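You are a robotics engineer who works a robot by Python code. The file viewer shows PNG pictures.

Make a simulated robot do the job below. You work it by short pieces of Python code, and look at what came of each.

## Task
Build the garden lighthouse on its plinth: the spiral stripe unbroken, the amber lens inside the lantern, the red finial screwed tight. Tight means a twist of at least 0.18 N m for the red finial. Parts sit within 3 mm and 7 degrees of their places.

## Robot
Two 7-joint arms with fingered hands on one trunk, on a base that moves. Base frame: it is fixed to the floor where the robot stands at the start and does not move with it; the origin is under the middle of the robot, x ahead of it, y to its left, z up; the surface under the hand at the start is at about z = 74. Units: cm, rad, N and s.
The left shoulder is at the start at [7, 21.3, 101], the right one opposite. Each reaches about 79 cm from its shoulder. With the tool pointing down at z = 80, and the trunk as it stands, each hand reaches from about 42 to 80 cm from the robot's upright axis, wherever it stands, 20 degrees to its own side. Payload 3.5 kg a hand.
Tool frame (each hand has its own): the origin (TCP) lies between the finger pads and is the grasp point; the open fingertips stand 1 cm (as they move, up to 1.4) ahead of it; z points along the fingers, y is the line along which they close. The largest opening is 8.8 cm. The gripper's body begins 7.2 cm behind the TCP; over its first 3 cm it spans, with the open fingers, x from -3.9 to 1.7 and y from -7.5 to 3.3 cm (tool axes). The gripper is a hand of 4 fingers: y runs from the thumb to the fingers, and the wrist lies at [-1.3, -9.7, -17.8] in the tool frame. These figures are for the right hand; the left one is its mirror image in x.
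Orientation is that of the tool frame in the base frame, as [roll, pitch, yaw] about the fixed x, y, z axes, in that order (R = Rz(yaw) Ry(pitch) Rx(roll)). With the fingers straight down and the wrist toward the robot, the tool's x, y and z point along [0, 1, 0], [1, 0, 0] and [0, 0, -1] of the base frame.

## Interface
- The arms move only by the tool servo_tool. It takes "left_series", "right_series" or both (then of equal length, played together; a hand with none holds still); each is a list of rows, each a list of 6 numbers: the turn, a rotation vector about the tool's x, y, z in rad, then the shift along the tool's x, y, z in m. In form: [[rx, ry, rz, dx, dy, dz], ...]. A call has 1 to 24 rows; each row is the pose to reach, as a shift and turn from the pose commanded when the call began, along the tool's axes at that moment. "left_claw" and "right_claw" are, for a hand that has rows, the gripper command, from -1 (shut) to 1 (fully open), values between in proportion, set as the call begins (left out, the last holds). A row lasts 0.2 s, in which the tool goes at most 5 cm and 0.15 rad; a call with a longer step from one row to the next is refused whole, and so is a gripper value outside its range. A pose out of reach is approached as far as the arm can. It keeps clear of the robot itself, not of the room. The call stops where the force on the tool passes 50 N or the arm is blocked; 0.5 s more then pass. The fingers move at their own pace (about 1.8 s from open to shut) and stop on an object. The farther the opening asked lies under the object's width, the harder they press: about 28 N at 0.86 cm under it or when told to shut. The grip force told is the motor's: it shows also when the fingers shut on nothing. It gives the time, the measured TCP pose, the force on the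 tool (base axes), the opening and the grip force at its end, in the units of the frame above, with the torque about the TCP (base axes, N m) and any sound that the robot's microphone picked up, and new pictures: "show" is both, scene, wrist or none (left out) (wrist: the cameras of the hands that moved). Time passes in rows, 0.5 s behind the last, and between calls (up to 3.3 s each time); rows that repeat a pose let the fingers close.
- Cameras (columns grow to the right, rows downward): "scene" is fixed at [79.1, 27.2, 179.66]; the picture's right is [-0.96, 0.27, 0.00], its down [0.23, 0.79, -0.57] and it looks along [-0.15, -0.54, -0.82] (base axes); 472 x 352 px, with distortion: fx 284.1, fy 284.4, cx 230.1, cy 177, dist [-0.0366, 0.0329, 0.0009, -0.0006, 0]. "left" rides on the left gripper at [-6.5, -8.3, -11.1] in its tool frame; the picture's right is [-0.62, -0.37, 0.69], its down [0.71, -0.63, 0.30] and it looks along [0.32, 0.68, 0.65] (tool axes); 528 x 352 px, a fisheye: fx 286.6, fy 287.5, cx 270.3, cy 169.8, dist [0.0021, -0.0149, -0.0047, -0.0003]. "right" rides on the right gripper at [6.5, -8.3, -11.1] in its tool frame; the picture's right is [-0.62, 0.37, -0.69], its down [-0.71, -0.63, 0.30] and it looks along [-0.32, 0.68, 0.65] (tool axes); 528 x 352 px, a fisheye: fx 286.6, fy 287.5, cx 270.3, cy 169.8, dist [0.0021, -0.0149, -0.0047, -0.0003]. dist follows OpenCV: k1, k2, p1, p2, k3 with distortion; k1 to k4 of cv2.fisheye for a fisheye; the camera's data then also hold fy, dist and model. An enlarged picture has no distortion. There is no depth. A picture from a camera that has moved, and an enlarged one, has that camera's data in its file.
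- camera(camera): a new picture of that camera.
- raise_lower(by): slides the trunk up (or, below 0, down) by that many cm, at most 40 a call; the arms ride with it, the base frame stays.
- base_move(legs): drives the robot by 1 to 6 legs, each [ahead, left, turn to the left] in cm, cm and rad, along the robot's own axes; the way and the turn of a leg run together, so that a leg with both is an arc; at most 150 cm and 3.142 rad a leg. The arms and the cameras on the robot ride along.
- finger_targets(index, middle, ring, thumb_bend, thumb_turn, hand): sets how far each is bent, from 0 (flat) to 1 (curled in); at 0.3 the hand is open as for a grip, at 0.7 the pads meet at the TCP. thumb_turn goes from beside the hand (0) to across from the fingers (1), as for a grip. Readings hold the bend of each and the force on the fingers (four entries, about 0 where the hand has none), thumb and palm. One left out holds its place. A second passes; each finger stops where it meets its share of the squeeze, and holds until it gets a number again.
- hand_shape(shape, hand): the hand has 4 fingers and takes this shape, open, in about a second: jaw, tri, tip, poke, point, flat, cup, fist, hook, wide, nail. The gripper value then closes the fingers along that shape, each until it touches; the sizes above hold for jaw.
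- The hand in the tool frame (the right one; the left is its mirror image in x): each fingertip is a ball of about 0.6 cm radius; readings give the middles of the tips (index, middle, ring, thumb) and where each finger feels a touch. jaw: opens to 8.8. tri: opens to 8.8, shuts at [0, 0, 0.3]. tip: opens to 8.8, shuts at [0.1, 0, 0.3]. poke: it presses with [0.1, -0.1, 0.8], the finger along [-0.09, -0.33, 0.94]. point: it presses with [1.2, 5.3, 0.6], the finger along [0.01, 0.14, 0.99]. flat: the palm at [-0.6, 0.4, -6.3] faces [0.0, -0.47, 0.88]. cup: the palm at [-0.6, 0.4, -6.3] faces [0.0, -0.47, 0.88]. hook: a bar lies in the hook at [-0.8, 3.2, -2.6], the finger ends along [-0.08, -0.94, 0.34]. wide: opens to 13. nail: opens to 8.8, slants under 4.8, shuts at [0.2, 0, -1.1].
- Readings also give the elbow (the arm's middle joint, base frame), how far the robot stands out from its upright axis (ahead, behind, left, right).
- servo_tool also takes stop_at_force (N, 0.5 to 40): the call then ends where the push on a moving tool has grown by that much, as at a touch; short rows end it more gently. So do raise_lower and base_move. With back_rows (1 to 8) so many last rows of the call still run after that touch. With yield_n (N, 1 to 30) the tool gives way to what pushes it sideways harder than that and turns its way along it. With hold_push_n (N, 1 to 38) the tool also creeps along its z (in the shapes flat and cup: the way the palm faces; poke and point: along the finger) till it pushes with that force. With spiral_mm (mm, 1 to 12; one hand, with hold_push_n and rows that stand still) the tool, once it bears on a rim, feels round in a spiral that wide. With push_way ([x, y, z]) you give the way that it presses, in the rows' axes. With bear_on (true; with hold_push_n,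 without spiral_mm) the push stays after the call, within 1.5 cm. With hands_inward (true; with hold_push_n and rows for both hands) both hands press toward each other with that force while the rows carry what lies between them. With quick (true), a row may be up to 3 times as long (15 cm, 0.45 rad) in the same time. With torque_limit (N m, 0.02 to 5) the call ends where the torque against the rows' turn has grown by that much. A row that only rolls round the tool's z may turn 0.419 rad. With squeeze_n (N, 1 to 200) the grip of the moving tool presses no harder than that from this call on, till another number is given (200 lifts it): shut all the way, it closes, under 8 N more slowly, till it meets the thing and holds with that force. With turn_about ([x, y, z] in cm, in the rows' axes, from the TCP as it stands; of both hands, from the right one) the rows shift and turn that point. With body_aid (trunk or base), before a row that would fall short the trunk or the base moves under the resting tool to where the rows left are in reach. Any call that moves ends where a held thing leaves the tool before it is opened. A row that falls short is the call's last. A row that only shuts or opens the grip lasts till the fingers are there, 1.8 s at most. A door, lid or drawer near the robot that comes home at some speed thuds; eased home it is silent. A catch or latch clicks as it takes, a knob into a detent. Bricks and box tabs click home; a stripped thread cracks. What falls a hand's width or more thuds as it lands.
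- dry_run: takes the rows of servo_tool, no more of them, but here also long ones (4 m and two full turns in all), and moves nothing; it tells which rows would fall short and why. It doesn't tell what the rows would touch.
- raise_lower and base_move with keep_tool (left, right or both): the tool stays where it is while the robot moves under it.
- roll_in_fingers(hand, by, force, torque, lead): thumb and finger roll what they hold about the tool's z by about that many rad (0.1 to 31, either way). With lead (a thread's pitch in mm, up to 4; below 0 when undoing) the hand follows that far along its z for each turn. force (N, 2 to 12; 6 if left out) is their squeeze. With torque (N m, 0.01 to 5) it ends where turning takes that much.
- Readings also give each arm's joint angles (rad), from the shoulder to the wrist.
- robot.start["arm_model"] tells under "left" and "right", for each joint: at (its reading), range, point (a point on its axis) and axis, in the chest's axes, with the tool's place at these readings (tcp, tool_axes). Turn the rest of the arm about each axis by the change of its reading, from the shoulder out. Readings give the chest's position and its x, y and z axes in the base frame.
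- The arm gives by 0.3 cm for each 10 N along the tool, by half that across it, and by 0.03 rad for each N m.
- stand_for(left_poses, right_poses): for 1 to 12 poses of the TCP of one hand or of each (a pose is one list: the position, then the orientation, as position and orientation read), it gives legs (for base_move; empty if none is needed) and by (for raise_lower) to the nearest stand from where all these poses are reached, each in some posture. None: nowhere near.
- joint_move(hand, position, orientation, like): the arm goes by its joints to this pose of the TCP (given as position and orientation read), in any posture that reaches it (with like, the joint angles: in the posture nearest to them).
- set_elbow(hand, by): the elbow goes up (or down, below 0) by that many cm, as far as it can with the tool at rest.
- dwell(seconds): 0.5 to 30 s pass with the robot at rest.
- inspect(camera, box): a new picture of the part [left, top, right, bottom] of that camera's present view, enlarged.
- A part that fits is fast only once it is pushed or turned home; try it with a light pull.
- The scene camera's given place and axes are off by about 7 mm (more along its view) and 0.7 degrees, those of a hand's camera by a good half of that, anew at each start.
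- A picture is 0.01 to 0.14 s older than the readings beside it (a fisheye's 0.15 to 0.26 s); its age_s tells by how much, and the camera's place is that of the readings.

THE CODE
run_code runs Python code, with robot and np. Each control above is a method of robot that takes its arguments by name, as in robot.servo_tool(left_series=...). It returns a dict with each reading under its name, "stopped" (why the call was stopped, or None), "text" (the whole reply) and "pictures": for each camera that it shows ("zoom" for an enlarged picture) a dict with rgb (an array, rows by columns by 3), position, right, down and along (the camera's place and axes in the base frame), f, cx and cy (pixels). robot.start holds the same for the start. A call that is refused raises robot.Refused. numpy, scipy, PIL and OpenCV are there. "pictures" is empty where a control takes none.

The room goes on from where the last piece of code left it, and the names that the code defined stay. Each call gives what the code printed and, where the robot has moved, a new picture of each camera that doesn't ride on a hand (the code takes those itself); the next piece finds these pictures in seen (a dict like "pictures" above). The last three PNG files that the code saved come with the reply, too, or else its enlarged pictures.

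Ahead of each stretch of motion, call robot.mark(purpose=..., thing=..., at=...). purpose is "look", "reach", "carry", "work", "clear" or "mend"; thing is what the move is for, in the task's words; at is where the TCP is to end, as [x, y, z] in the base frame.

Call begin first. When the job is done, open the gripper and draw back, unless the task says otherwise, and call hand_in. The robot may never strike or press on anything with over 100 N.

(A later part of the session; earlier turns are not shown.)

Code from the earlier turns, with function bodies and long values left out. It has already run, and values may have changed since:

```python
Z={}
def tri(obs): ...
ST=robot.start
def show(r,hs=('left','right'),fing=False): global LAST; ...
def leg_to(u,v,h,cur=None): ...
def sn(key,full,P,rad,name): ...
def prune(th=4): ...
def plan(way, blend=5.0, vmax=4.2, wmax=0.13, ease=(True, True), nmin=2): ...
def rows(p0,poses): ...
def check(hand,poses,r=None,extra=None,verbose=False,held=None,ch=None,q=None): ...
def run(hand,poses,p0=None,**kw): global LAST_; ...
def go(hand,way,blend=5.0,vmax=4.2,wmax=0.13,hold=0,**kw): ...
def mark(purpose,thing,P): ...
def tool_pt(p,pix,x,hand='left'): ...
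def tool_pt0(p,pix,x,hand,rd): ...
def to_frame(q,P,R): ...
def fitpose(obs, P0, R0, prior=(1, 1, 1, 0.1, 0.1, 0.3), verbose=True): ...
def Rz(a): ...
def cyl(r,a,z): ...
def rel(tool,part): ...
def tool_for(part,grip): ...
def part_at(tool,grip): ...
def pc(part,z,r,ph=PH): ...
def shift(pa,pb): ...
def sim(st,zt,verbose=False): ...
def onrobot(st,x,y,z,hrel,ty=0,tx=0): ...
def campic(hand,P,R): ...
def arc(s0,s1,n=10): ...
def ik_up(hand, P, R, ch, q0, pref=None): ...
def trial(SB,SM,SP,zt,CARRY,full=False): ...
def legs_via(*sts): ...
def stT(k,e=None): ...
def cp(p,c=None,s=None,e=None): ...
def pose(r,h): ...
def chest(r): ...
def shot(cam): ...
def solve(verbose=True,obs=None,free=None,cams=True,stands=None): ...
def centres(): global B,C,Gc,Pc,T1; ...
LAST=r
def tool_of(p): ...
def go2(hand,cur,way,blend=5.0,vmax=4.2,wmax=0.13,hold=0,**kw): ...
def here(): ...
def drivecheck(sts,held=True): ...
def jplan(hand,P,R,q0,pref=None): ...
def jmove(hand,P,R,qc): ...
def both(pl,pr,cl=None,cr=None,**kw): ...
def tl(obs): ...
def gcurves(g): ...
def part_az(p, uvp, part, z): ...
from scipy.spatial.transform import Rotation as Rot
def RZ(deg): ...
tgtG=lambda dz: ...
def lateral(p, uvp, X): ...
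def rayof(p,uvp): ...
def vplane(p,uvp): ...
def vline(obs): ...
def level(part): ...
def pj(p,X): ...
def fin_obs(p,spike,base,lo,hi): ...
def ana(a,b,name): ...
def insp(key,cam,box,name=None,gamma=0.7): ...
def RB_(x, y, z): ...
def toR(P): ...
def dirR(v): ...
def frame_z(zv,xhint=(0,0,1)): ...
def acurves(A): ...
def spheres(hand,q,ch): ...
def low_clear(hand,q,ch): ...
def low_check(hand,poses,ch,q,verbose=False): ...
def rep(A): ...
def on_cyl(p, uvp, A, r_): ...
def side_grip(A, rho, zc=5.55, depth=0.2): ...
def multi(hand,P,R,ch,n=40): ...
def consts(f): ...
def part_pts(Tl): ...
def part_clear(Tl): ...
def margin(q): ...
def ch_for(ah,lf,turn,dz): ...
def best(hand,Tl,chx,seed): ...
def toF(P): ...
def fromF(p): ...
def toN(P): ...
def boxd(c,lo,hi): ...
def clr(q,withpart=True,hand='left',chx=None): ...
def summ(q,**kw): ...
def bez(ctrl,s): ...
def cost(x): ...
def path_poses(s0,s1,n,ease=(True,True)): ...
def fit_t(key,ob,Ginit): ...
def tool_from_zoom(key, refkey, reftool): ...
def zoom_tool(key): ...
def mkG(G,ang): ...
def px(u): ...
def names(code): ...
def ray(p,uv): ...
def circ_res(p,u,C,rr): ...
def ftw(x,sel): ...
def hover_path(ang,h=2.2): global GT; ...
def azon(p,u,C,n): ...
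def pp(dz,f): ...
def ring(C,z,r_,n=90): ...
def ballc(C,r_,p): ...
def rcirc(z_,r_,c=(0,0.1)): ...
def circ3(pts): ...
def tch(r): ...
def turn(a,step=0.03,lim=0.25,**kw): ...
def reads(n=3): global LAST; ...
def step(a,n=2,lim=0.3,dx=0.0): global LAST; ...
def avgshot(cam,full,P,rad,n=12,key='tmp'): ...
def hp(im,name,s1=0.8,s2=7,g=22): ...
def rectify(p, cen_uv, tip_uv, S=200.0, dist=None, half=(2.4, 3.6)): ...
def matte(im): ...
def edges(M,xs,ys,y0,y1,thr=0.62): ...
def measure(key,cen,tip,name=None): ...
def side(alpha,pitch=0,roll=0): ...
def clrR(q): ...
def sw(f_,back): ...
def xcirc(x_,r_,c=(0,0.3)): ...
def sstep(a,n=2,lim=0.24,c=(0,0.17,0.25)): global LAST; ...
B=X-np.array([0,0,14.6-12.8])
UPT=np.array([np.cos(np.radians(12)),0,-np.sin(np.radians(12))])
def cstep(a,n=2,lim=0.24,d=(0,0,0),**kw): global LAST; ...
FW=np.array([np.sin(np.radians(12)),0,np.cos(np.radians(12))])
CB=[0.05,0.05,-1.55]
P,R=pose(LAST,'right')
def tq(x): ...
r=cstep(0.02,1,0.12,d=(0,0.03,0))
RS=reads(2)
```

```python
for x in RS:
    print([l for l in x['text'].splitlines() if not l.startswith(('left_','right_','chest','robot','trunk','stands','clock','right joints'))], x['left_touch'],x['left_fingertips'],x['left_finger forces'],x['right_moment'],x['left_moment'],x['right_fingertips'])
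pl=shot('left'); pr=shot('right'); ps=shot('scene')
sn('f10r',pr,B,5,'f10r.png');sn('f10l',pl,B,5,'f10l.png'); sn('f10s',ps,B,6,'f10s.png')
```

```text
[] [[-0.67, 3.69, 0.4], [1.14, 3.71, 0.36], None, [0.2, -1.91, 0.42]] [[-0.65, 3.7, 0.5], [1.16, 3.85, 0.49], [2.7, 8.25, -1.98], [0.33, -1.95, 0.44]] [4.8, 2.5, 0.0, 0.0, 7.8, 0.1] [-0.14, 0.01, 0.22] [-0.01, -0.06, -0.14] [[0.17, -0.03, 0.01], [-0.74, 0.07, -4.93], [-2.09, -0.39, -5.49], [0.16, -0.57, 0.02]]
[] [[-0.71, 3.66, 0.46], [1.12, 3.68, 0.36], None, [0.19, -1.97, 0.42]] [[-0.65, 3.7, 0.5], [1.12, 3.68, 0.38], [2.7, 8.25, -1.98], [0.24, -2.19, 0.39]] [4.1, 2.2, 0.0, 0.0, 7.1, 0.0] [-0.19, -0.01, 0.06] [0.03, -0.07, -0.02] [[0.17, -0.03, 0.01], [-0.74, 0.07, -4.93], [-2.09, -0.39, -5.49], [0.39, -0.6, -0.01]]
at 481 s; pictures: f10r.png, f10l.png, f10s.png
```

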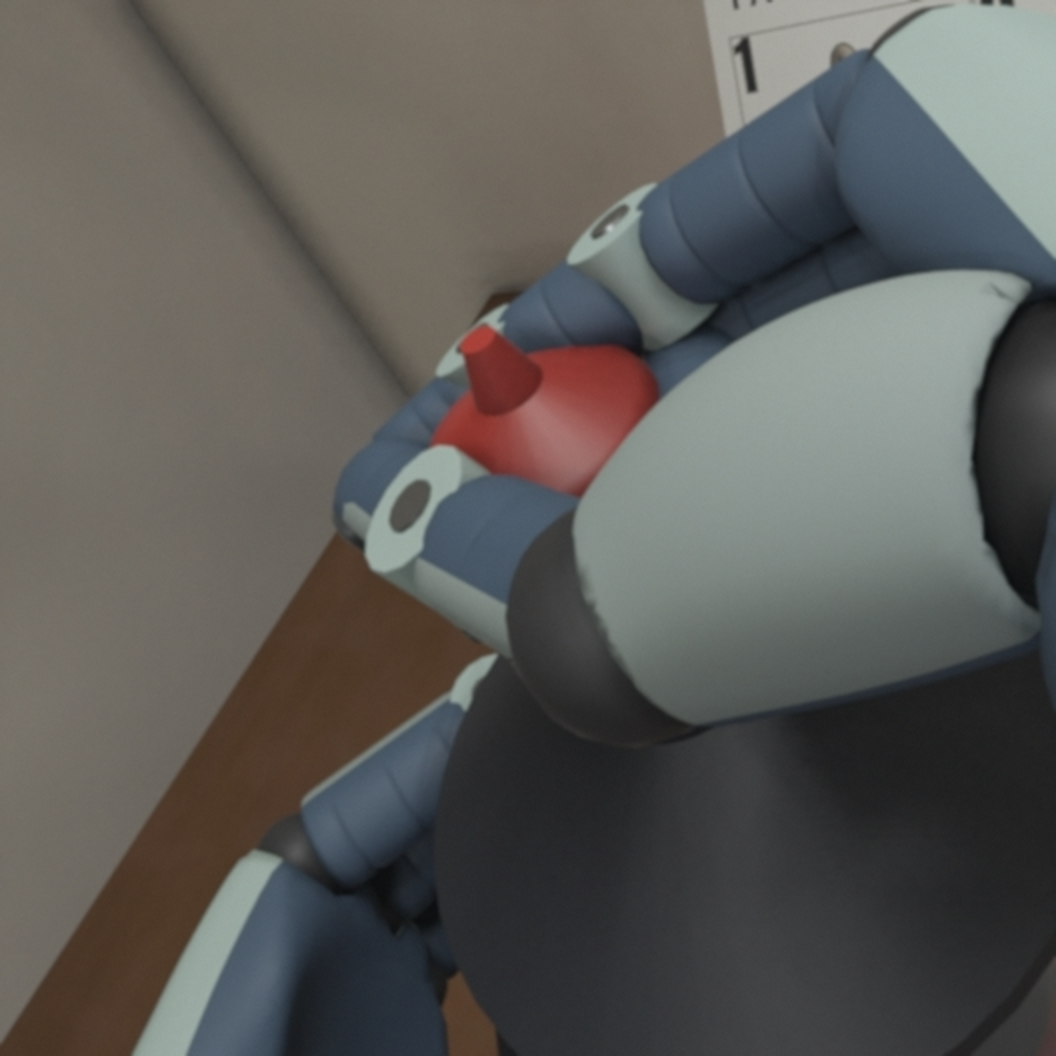

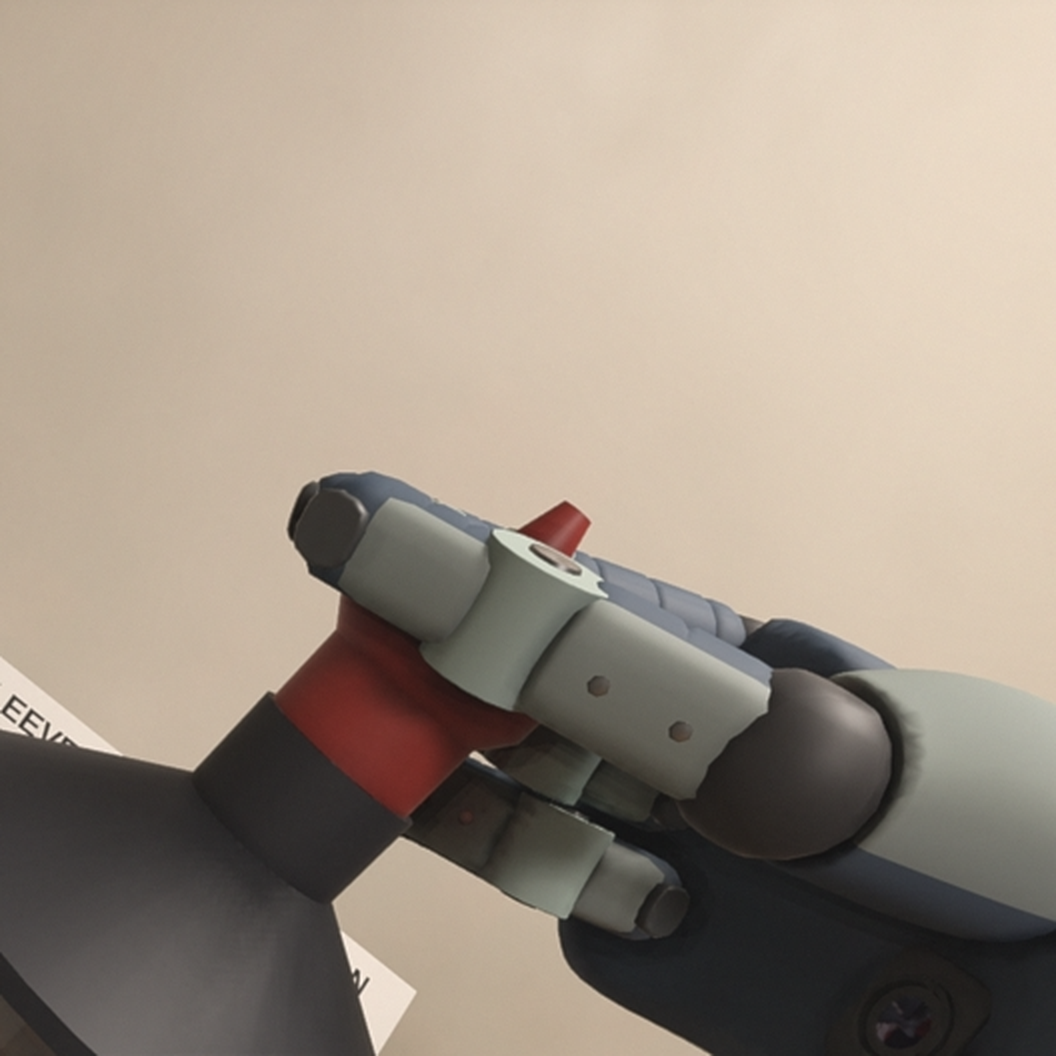

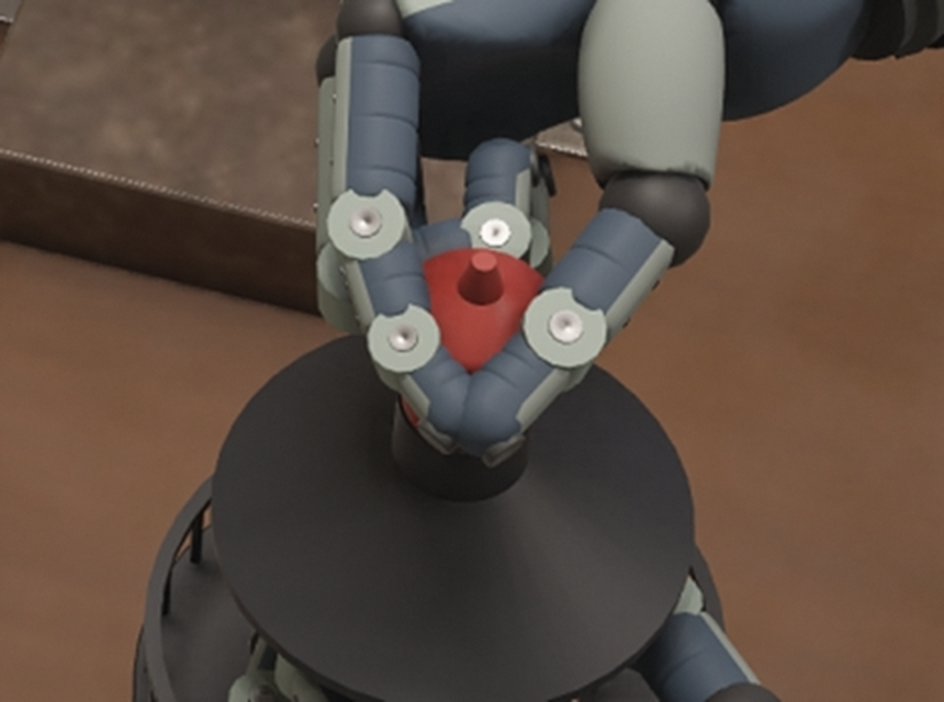

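```python
rws=[[*map(float,-0.03*(i+1)*UPT),0,0,0] for i in range(4)]
print(robot.dry_run(right_series=rws)['text'][:200])
r=cstep(0.115,4,0.19,right_claw=-1,squeeze_n=30); print(tq(r),r['right_finger_force']); show(r,('right',))
```

```text
every row is in reach
right fingertips at the last pose, as now bent (base frame): [[58.7, -17.2, 112.5], [55.8, -21.4, 112.5], [55.0, -21.8, 111.4], [58.2, -16.8, 112.6]]
t 482.0 None [] MR [-0.14, 0.02, 0.05] ML [-0.02, -0.01, 0.01] F [2.7, 0.3, 3.7] FL [-1.7, -0.9, -0.9] ff [15.8, 11.3, 0.0, 0.0, 17.2, 0.1] w 0.68 [[0.3, 0.99, -1.27], [-0.82, 0.28, -2.93], None, [0.29, -1.44, -1.6]] Lff [3.1, 1.2, 0.1, 0.1, 5.7, 0.0]
0.018 28.3
t 482.0 stopped: None base [ 9.39 15.9 ] 14.6 chest z 119.39 {}
  right uv [ 58.83  17.09 112.25] hd -1.3 z [ 0.02  0.98 -0.21] F [2.7, 0.3, 3.7] M [-0.14, 0.02, 0.05] w 0.68 grip 28.3 q [2.473, 0.628, -0.068, 2.361, -0.962, 0.463, -0.072] elb [ 42.6  -15.7  136.55]
at 482 s; pictures: scene
```

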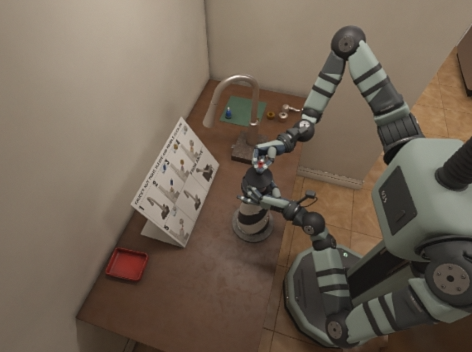

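```python
rws=[[*map(float,-0.05*(i+1)*UPT),0,0,0] for i in range(8)]
print(robot.dry_run(right_series=rws)['text'][:900])
print([j['range'] for j in ST['arm_model']['right']['joints']] if 'joints' in ST['arm_model']['right'] else ST['arm_model']['right'].keys())
pl=shot('left'); pr=shot('right'); ps=shot('scene')
sn('f11r',pr,B,5,'f11r.png');sn('f11l',pl,B,5,'f11l.png'); sn('f11s',ps,B,6,'f11s.png')
for k,a,b,c in (('f6',(428,352),(485,283),(557,498)),('f8',(482,351),(485,267),(587,504)),('f9',(465,350),(484,260),(579,514)),('f10',(480,340),(484,261),(579,511))):
    Xx,res=tri([(cp(Z[k+'r']),a,2),(cp(Z[k+'s']),b,2),(cp(Z[k+'l']),c,2)])
    print(k,Xx,res)
```

```text
right hand would fall short: row 8 (row 8: joint 4 at its end (1 is at the shoulder); short by 0.3 cm and 0.087 rad; the last pose is in reach with the trunk moved by 5.0 cm; with body_aid the robot looks for a place from which the rows are in reach)
right fingertips at the last pose, as now bent (base frame): [[58.8, -17.2, 112.6], [54.6, -20.1, 112.5], [53.7, -20.1, 111.4], [58.6, -16.8, 112.7]]
dict_keys(['at', 'range', 'point', 'axis', 'slides', 'tcp', 'tool_axes'])
f6 [ 57.78 -18.31 114.38] [0.16, 0.09, 0.17]
f8 [ 57.68 -18.72 114.36] [0.04, 0.12, 0.11]
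f9 [ 57.64 -18.69 114.38] [0.12, 0.1, 0.12]
f10 [ 57.68 -18.74 114.37] [0.05, 0.06, 0.08]
at 482 s; pictures: scene, f11r.png, f11l.png, f11s.png
```

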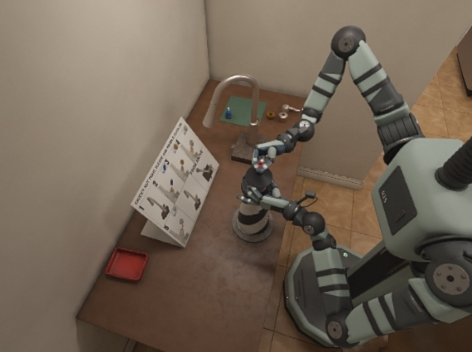

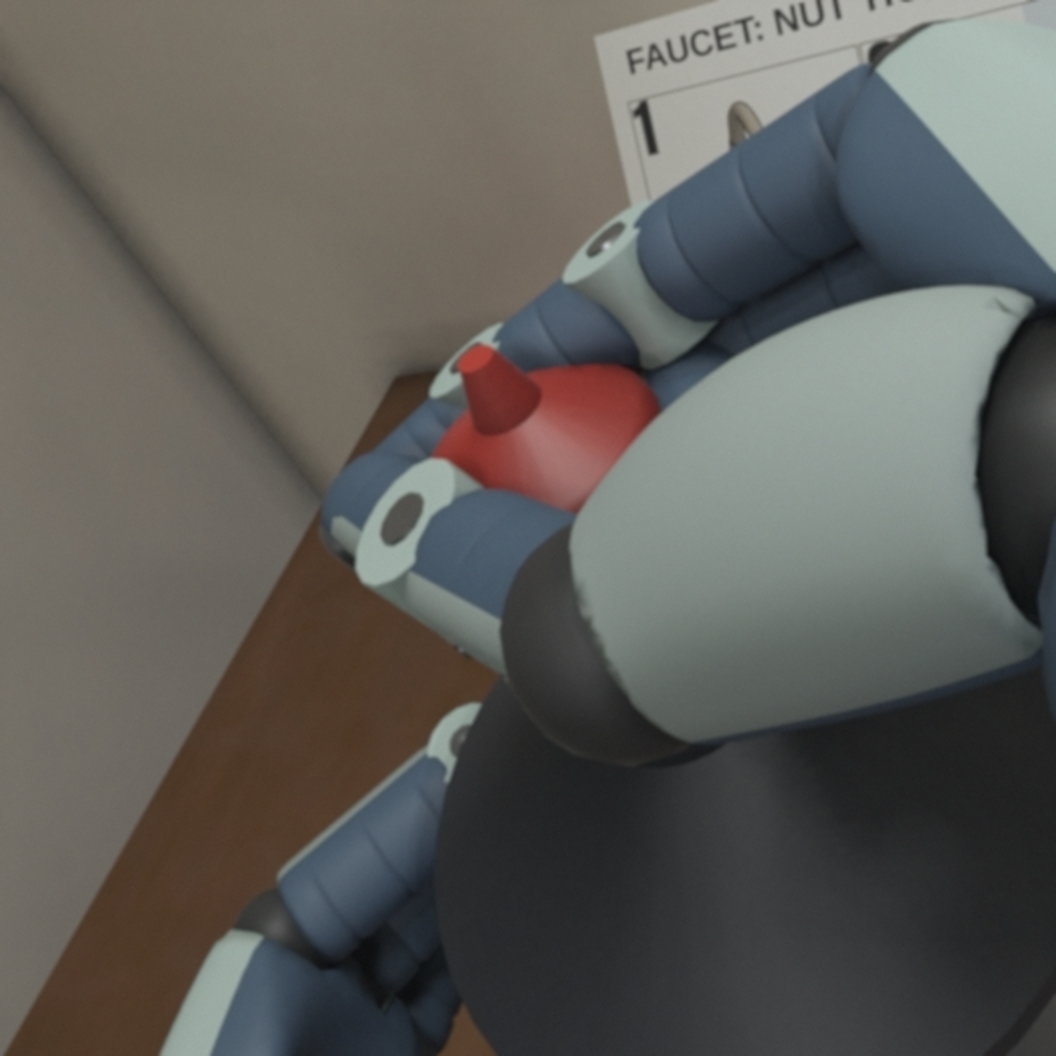

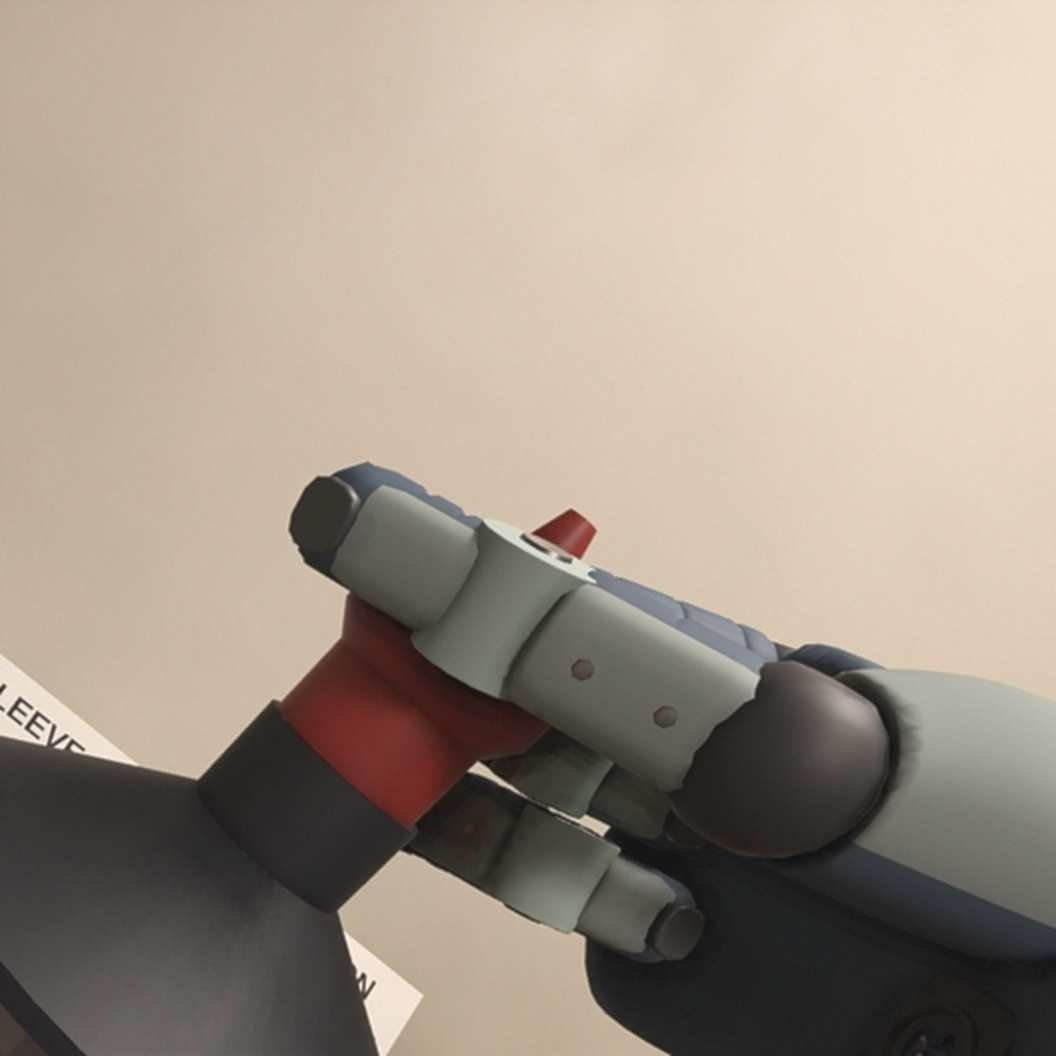

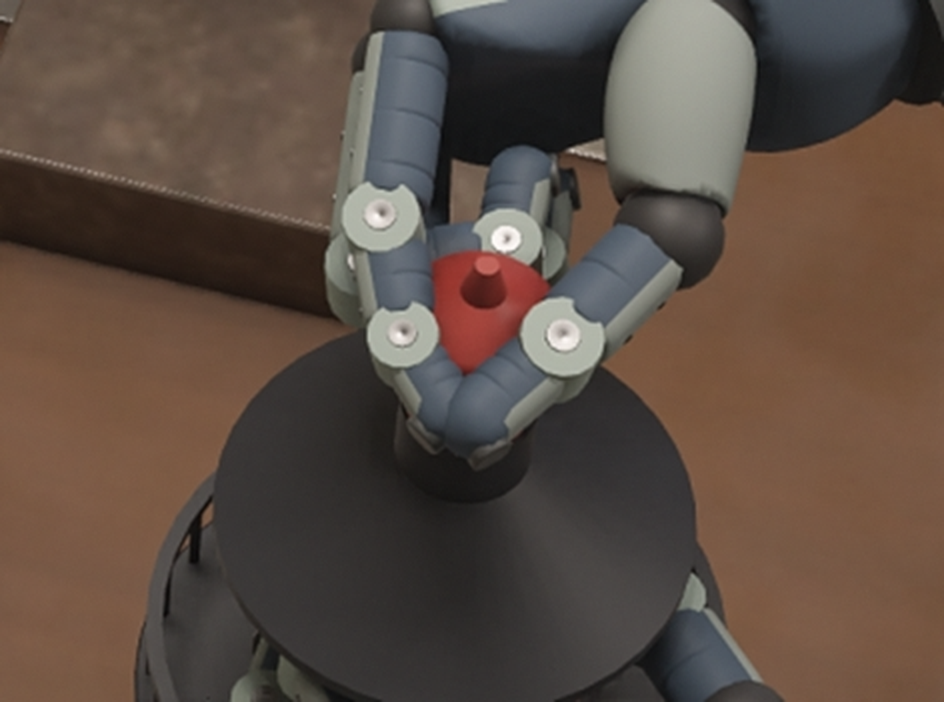

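```python
r=cstep(0.06,2,0.26,d=(0,0.05,0)); hist=[tq(r)]; print(hist)
for i in range(5):
    r=cstep(0.02,1,0.15); hist.append(tq(r)); print(hist)
    if r['stopped'] or hist[-1]>0.225 or hist[-1]<hist[-2]-0.07: break
```

```text
t 483.0 None [] MR [-0.35, 0.12, 0.04] ML [0.0, 0.05, -0.05] F [3.5, 1.8, 11.9] FL [-2.9, -1.2, 0.1] ff [20.2, 22.4, 0.0, 0.0, 22.0, 0.1] w 0.58 [[0.6, 0.01, -1.53], [-0.81, 0.21, -3.1], None, [0.8, -0.47, -1.97]] Lff [3.4, 2.1, 0.0, 0.0, 8.3, 0.0]
[0.013]
t 483.9 None [] MR [-0.39, 0.22, 0.01] ML [0.03, -0.04, -0.02] F [2.4, 1.3, 14.8] FL [-1.4, -1.6, -3.6] ff [0.0, 11.6, 0.1, 0.0, 14.4, 0.0] w 0.87 [None, [-0.73, 0.29, -3.03], None, [0.72, -0.37, -1.85]] Lff [3.6, 2.2, 0.0, 0.0, 7.6, 0.0]
[0.013, -0.007]
t 484.4 None [] MR [-0.39, 0.19, 0.04] ML [0.02, -0.03, -0.03] F [2.5, 1.6, 15.3] FL [-1.6, -0.6, -3.6] ff [0.0, 12.7, 0.0, 0.0, 14.8, 0.1] w 0.91 [None, [-0.81, 0.3, -3.05], None, [0.74, -0.52, -1.84]] Lff [3.7, 2.3, 0.0, 0.1, 7.7, 0.0]
[0.013, -0.007, 0.025]
t 485.0 None [] MR [-0.36, 0.19, 0.06] ML [0.01, 0.0, -0.04] F [3.0, 1.8, 15.2] FL [-2.0, -0.9, -2.0] ff [0.0, 11.7, 0.0, 0.1, 14.0, 0.0] w 0.92 [None, [-0.8, 0.39, -2.95], None, [0.73, -0.37, -1.93]] Lff [3.7, 2.3, 0.1, 0.1, 7.8, 0.0]
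[0.013, -0.007, 0.025, 0.042]
t 485.4 None [] MR [-0.41, 0.22, 0.09] ML [0.03, -0.05, -0.02] F [3.0, 1.1, 15.2] FL [-1.4, -0.3, -2.0] ff [0.1, 13.1, 0.1, 0.0, 14.3, 0.0] w 0.91 [None, [-0.83, 0.32, -2.98], None, [0.59, -0.54, -1.87]] Lff [3.8, 2.4, 0.1, 0.0, 7.8, 0.0]
[0.013, -0.007, 0.025, 0.042, 0.066]
t 485.8 None [] MR [-0.37, 0.2, 0.08] ML [0.0, -0.02, -0.02] F [4.1, 0.6, 16.0] FL [-2.2, -1.0, -1.8] ff [0.0, 12.5, 0.1, 0.0, 13.8, 0.0] w 0.91 [None, [-0.8, 0.31, -2.96], None, [0.56, -0.45, -1.85]] Lff [3.6, 2.2, 0.0, 0.0, 8.6, 0.1]
[0.013, -0.007, 0.025, 0.042, 0.066, 0.04]
at 486 s; pictures: scene
```

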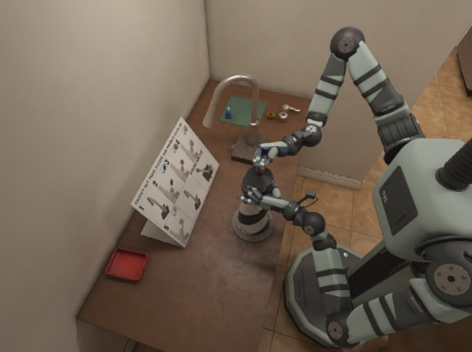

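```python
show(LAST,('left','right'),True)
pl=shot('left'); pr=shot('right'); ps=shot('scene')
sn('f12r',pr,B,5,'f12r.png');sn('f12l',pl,B,5,'f12l.png'); sn('f12s',ps,B,6,'f12s.png')
```

```text
t 485.8 stopped: None base [ 9.39 15.9 ] 14.6 chest z 119.55 {}
  left uv [ 57.66  15.56 105.3 ] hd 33.4 z [ 0.55 -0.83  0.01] F [-2.2, -1.0, -1.8] M [0.0, -0.02, -0.02] w 4.28 grip 7.2 q [0.653, 0.314, 1.758, 2.039, -0.733, 0.681, -1.236] elb [26.98 49.17 96.81]
   tips [[-0.7, 3.54, 0.56], [1.08, 3.54, 0.4], [2.7, 8.25, -1.98], [0.21, -2.13, 0.42]] bend [0.42, 0.42, 0.0, 0.66, 1.0] ff [3.6, 2.2, 0.0, 0.0, 8.6, 0.1] {'left_touch': [[-0.71, 3.48, 0.38], [1.1, 3.48, 0.35], None, [0.14, -2.15, 0.35]]}
  right uv [ 59.04  17.2  112.87] hd -10.7 z [ 0.18  0.96 -0.21] F [4.1, 0.6, 16.0] M [-0.37, 0.2, 0.08] w 0.91 grip 27.5 q [2.452, 0.616, -0.005, 2.45, -0.976, 0.721, -0.115] elb [ 42.89 -15.23 136.19]
   tips [[0.55, -1.29, -0.57], [-0.81, 0.04, -4.99], [-2.09, -0.39, -5.49], [1.11, 0.98, -0.67]] bend [0.78, 1.0, 1.0, 0.84, 1.0] ff [0.0, 12.5, 0.1, 0.0, 13.8, 0.0] {'right_touch': [None, [-0.8, 0.31, -2.96], None, [0.56, -0.45, -1.85]]}
at 486 s; pictures: f12r.png, f12l.png, f12s.png
```

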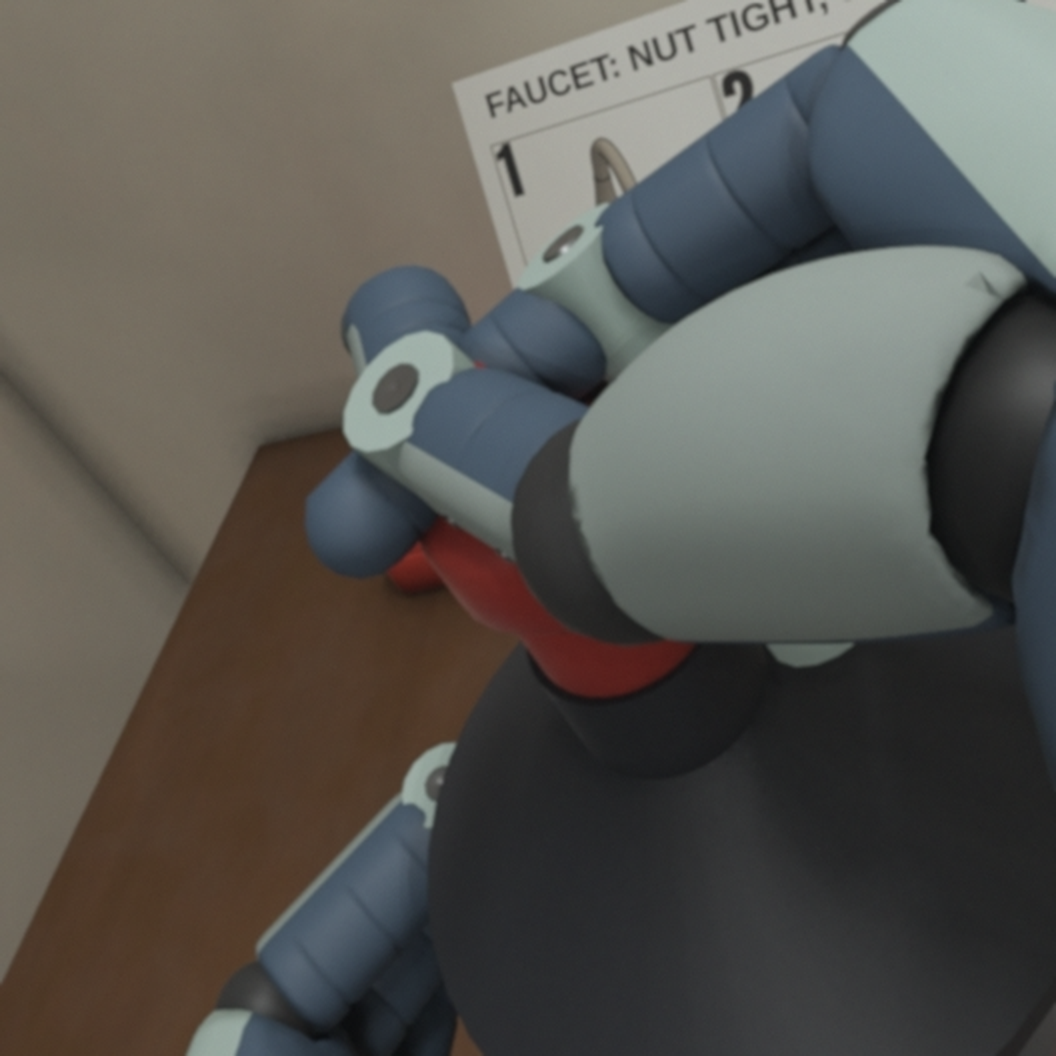

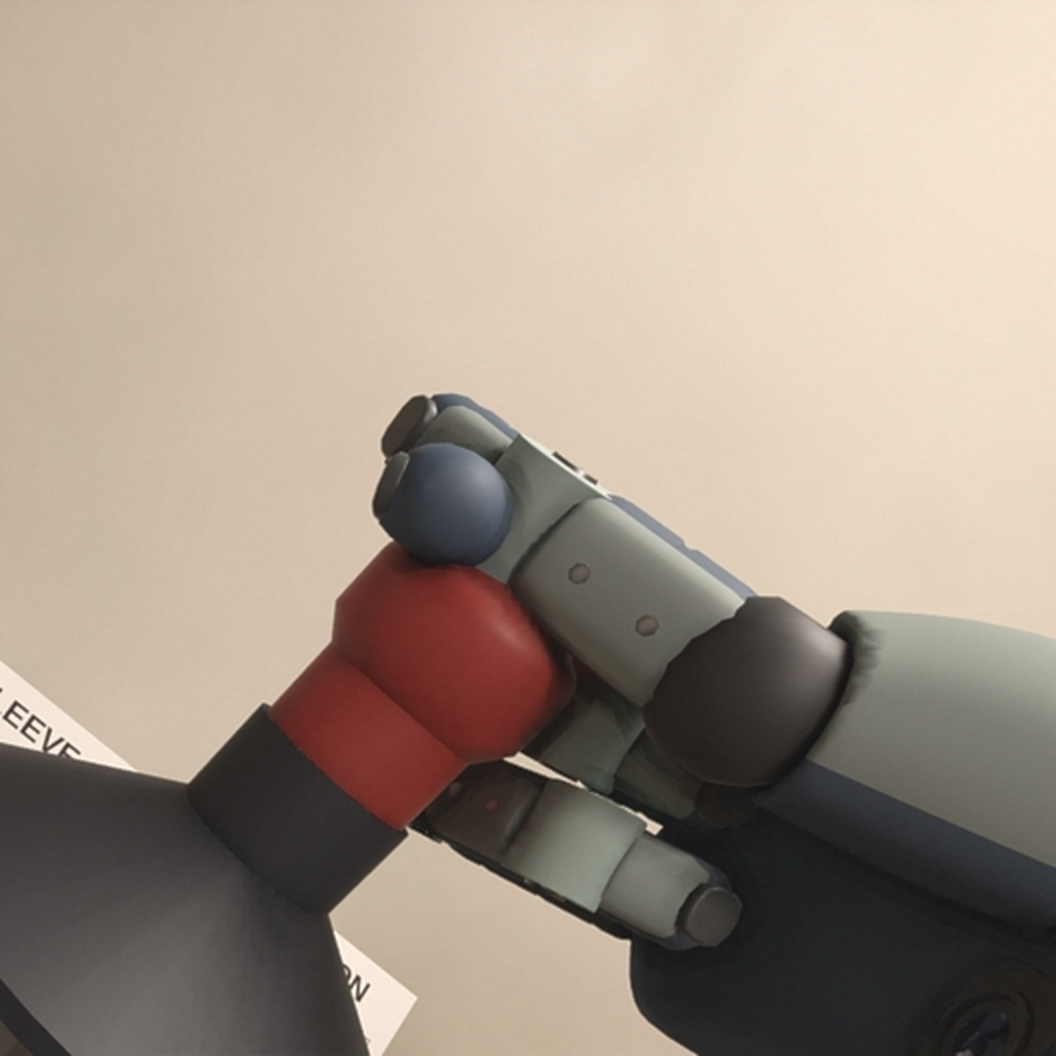

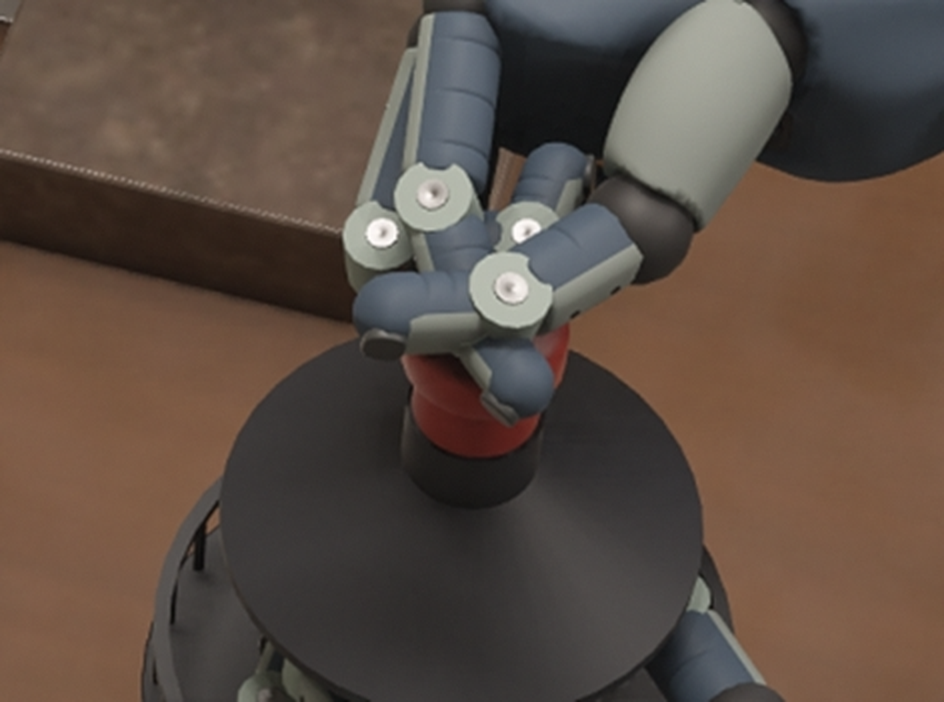

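```python
P,R=pose(LAST,'right')
Bf=np.array([57.85,-18.2,112.55])
Pc=P-np.array([0.06,0.02,0.55])
cb=R.T@(Bf-Pc); print('free finial in tool',cb)
want=np.array([0.27,0.06,-0.9])
ang=0.5
Rf=R@Rot.from_rotvec(ang*UPT).as_matrix(); Pf=Bf-Rf@want
print(Pf,Pc)
poses=[]
for up,f,g in ((0.3,0.0,0.0),(0.5,0.3,0),(0.5,0.6,0),(0.5,0.9,0.02),(0.4,1,0.2),(0.25,1,0.45),(0.1,1,0.7),(0.0,1,0.9),(0,1,1)):
    Ri=R@Rot.from_rotvec(g*ang*UPT).as_matrix(); ci=cb+(want-cb)*f
    Pi=Bf-Ri@ci; Pi[2]=(Pc[2]+up) if up>0.2 else Pf[2]+up
    poses.append((Pi,Ri))
rws=rows((Pc,R),poses); print(np.round(np.array(rws)*[1,1,1,100,100,100],2))
print(robot.dry_run(right_series=rws)['text'][:300])
```

```text
free finial in tool [-0.07 -0.18 -1.45]
[ 58.   -17.39 112.09] [ 58.97 -17.29 112.32]
[[ 0.    0.    0.    0.29  0.   -0.06]
 [ 0.    0.    0.    0.45 -0.07 -0.28]
 [ 0.    0.    0.    0.41 -0.14 -0.46]
 [ 0.01 -0.   -0.    0.38 -0.22 -0.64]
 [ 0.1   0.   -0.02  0.27 -0.32 -0.69]
 [ 0.22  0.   -0.05  0.12 -0.42 -0.68]
 [ 0.34 -0.   -0.07 -0.26 -0.52 -0.64]
 [ 0.44 -0.   -0.09 -0.36 -0.6  -0.65]
 [ 0.49 -0.   -0.1  -0.37 -0.63 -0.67]]
every row is in reach
right fingertips at the last pose, as now bent (base frame): [[56.7, -17.7, 112.7], [56.8, -22.5, 112.3], [56.2, -23.1, 111.2], [58.9, -18.3, 113.3]]
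at 486 s; pictures: scene
```

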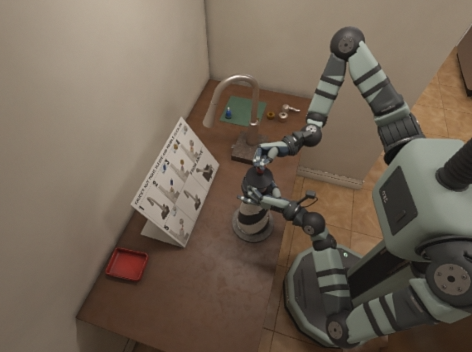

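```python
mark('mend','red finial',Pf)
r=robot.servo_tool(right_series=rws,right_claw=-0.32); show(r,('left','right'),True)
pl=shot('left'); pr=shot('right'); ps=shot('scene')
sn('g1r',pr,B,5,'g1r.png');sn('g1l',pl,B,5,'g1l.png'); sn('g1s',ps,B,6,'g1s.png')
```

```text
t 488.0 stopped: None base [ 9.39 15.9 ] 14.6 chest z 119.43 {}
  left uv [ 57.67  15.56 105.15] hd 33.5 z [ 0.55 -0.83  0.  ] F [0.6, 1.6, 0.4] M [-0.01, 0.05, -0.01] w 4.31 grip 6.5 q [0.651, 0.314, 1.758, 2.044, -0.738, 0.684, -1.241] elb [26.98 49.17 96.81]
   tips [[-0.66, 3.57, 0.4], [1.14, 3.57, 0.49], [2.7, 8.25, -1.98], [0.35, -2.19, 0.49]] bend [0.42, 0.42, 0.0, 0.65, 1.0] ff [4.0, 2.8, 0.0, 0.0, 5.9, 0.0] {'left_touch': [[-0.67, 3.42, 0.35], [1.18, 3.44, 0.5], None, [0.44, -2.03, 0.45]]}
  right uv [ 58.24  16.43 112.03] hd 17.6 z [-0.3   0.93 -0.2 ] F [0.3, -1.6, -0.8] M [-0.02, 0.0, -0.04] w 3.06 grip 0.1 q [2.438, 0.658, -0.093, 2.122, -0.984, -0.026, 0.026] elb [ 43.13 -16.68 135.37]
   tips [[0.05, 2.06, 0.25], [-0.69, -0.32, -3.95], [-2.14, -0.62, -4.74], [0.01, -2.2, 0.22]] bend [0.56, 0.92, 0.95, 0.56, 1.0] ff [0.0, 1.4, 0.0, 0.1, 0.1, 0.0] {'right_touch': [None, [-0.37, 0.2, -2.13], None, None]}
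at 488 s; pictures: scene, g1r.png, g1l.png, g1s.png
```

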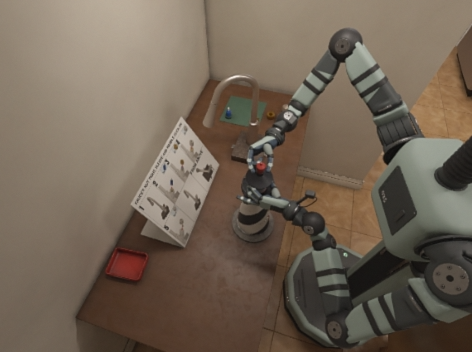

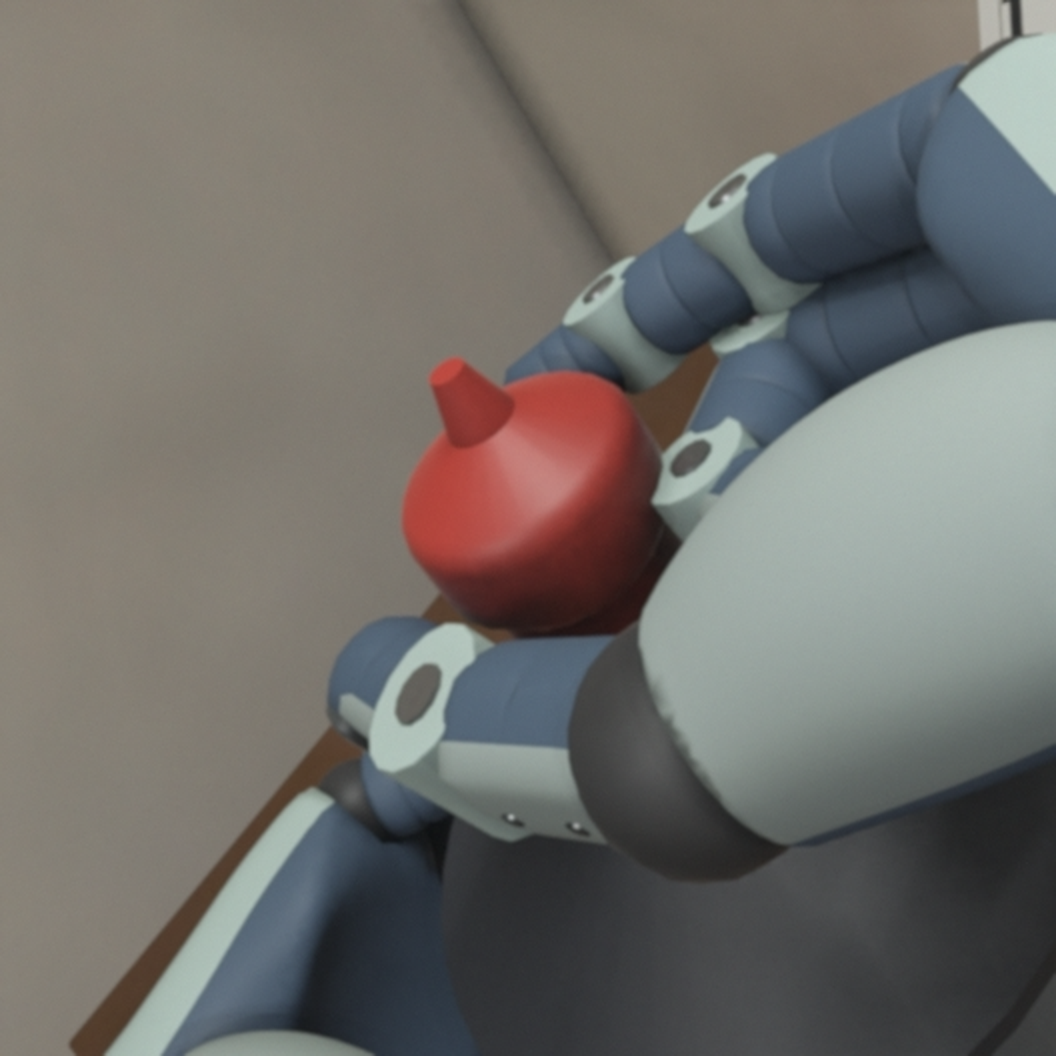

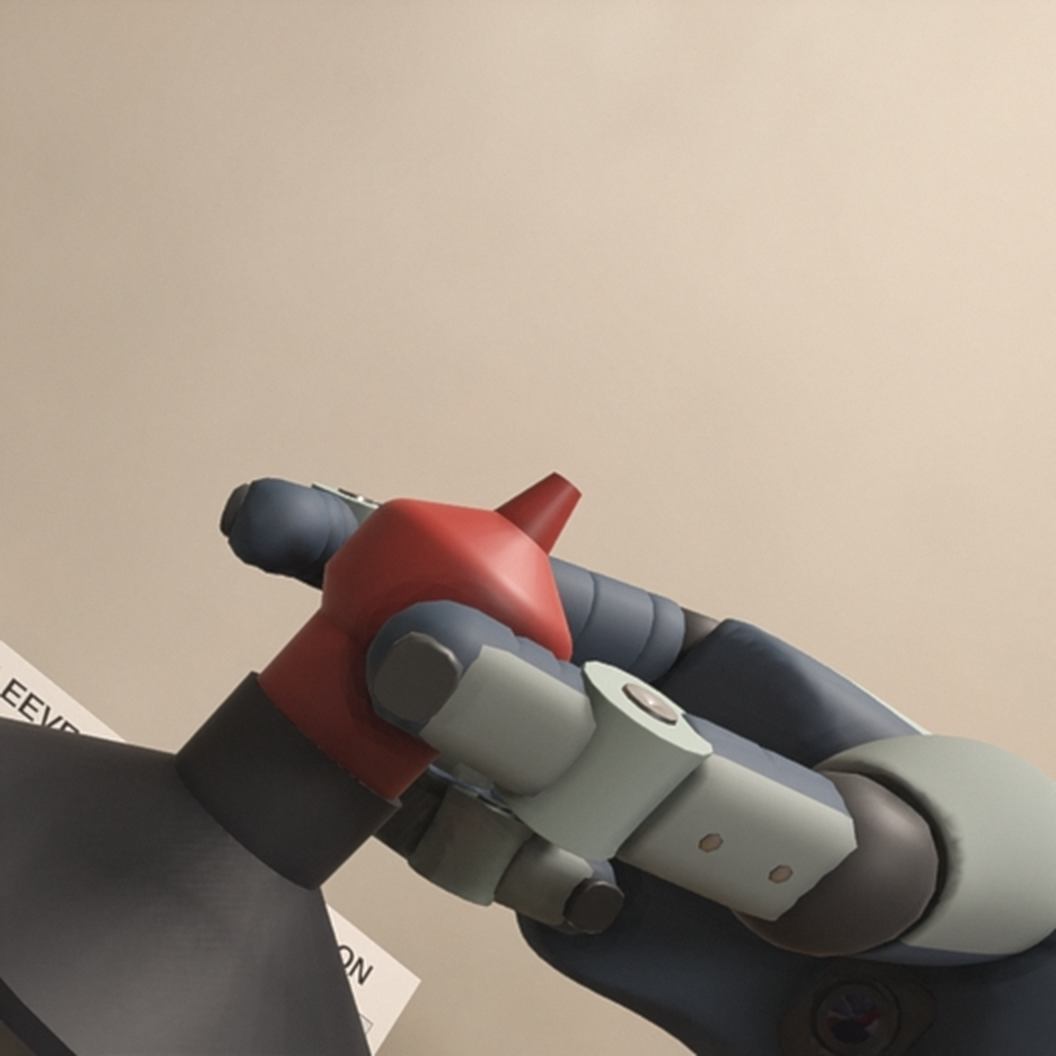

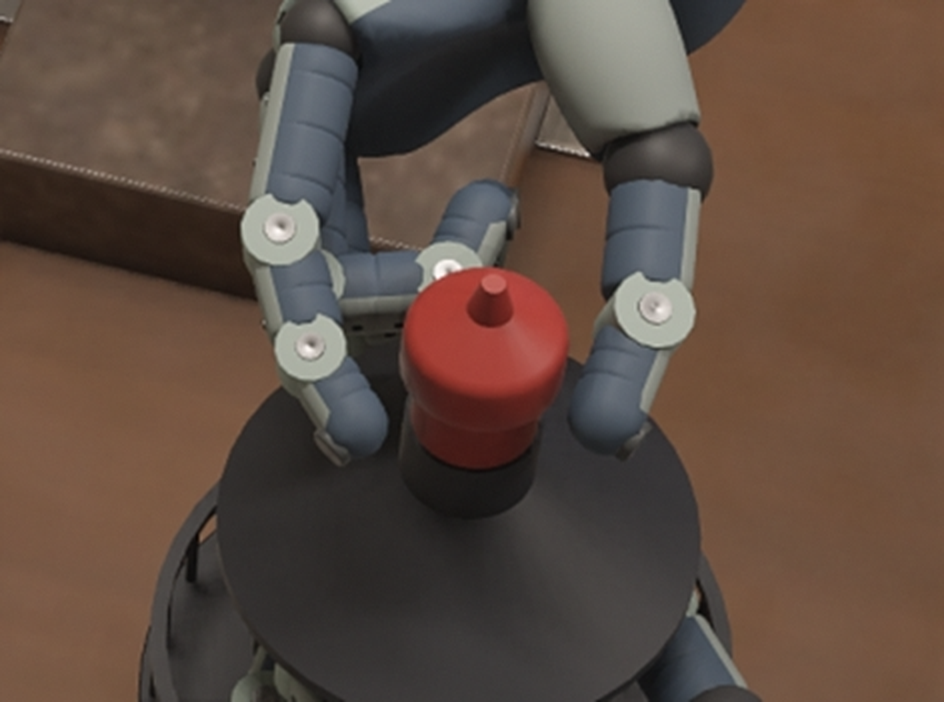

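```python
X5,res=tri([(cp(Z['g1r']),(448,371),2),(cp(Z['g1s']),(493,284),2),(cp(Z['g1l']),(568,484),2)]); print(X5,res)
toolR=tool_of(pr); P,R=pose(LAST,'right')
for nm,Xx in (('spike',X5),('barrel',X5-np.array([0,0,1.8]))):
    print(nm,R.T@(Xx-P), toolR[1].T@(Xx-toolR[0]))
for nm,a,b,c in (('thumb hub',(418,694),(655,308),(651,704)),('index dip hub',(598,288),(310,346),(352,497)),('thumb tip',(392,680),(608,412),(437,668))):
    H,res=tri([(cp(Z['g1r']),a,2),(cp(Z['g1s']),b,2),(cp(Z['g1l']),c,2)]); print(nm,H,res,H-X5,toolR[1].T@(H-toolR[0]))
H,res=tri([(cp(Z['g1s']),(357,424),2),(cp(Z['g1l']),(277,525),2)]); print('index tip',H,res,H-X5,toolR[1].T@(H-toolR[0]))
```

```text
[ 57.67 -18.3  114.36] [0.0, 0.09, 0.09]
spike [ 2.11 -0.05 -1.31] [ 2.1  -0.29 -1.39]
barrel [ 0.34 -0.04 -0.94] [ 0.34 -0.29 -1.02]
thumb hub [ 54.81 -17.95 113.1 ] [0.02, 0.07, 0.08] [-2.86  0.34 -1.26] [ 0.78 -3.14 -1.52]
index dip hub [ 60.59 -18.86 112.92] [0.03, 0.05, 0.06] [ 2.92 -0.56 -1.44] [ 0.75  2.67 -0.89]
thumb tip [ 55.98 -16.74 112.1 ] [0.05, 0.04, 0.06] [-1.69  1.56 -2.25] [ 0.11 -2.32  0.13]
index tip [ 60.09 -17.73 112.02] [0.04, 0.04] [ 2.42  0.57 -2.34] [0.06 1.9  0.24]
at 488 s; pictures: none, as the robot has not moved
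```

```python
mark('work','red finial',P+R@(0.4*FW))
r=robot.servo_tool(right_series=[[0,0,0,*map(float,(FW*f+np.array([0,-0.12,0])*min(1,f*4))/100)] for f in (0.05,0.15,0.3,0.4)],right_claw=-1,squeeze_n=27); show(r,('left','right'),True)
CB=[0.2,0.05,-1.4]
pl=shot('left'); pr=shot('right'); ps=shot('scene')
sn('g2r',pr,B,5,'g2r.png');sn('g2l',pl,B,5,'g2l.png'); sn('g2s',ps,B,6,'g2s.png')
```

```text
t 490.3 stopped: None base [ 9.39 15.9 ] 14.6 chest z 119.44 {}
  left uv [ 57.76  15.32 105.14] hd 33.4 z [ 0.55 -0.83  0.  ] F [-1.6, 0.0, 0.8] M [0.01, -0.02, -0.02] w 4.3 grip 6.3 q [0.651, 0.314, 1.758, 2.042, -0.737, 0.682, -1.239] elb [26.98 49.17 96.81]
   tips [[-0.73, 3.5, 0.43], [1.14, 3.57, 0.49], [2.7, 8.25, -1.98], [0.35, -2.19, 0.49]] bend [0.43, 0.42, 0.0, 0.65, 1.0] ff [3.6, 2.4, 0.1, 0.0, 6.7, 0.0] {'left_touch': [[-0.66, 3.49, 0.46], [1.1, 3.45, 0.49], None, [0.25, -2.13, 0.34]]}
  right uv [ 58.1   16.79 112.  ] hd 17.6 z [-0.3   0.93 -0.2 ] F [1.0, -0.2, -0.8] M [0.01, 0.01, 0.05] w 1.37 grip 19.4 q [2.436, 0.654, -0.086, 2.131, -0.984, -0.014, 0.021] elb [ 42.85 -16.48 135.28]
   tips [[0.22, 0.47, 0.05], [-0.64, -0.25, -4.94], [-2.09, -0.69, -5.41], [0.09, -1.14, 0.13]] bend [0.71, 1.0, 1.0, 0.62, 1.0] ff [12.8, 4.8, 0.0, 0.1, 14.1, 0.1] {'right_touch': [[0.22, 0.77, -0.44], [-0.51, 0.24, -2.57], None, [0.02, -1.28, -0.66]]}
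at 490 s; pictures: scene, g2r.png, g2l.png, g2s.png
```

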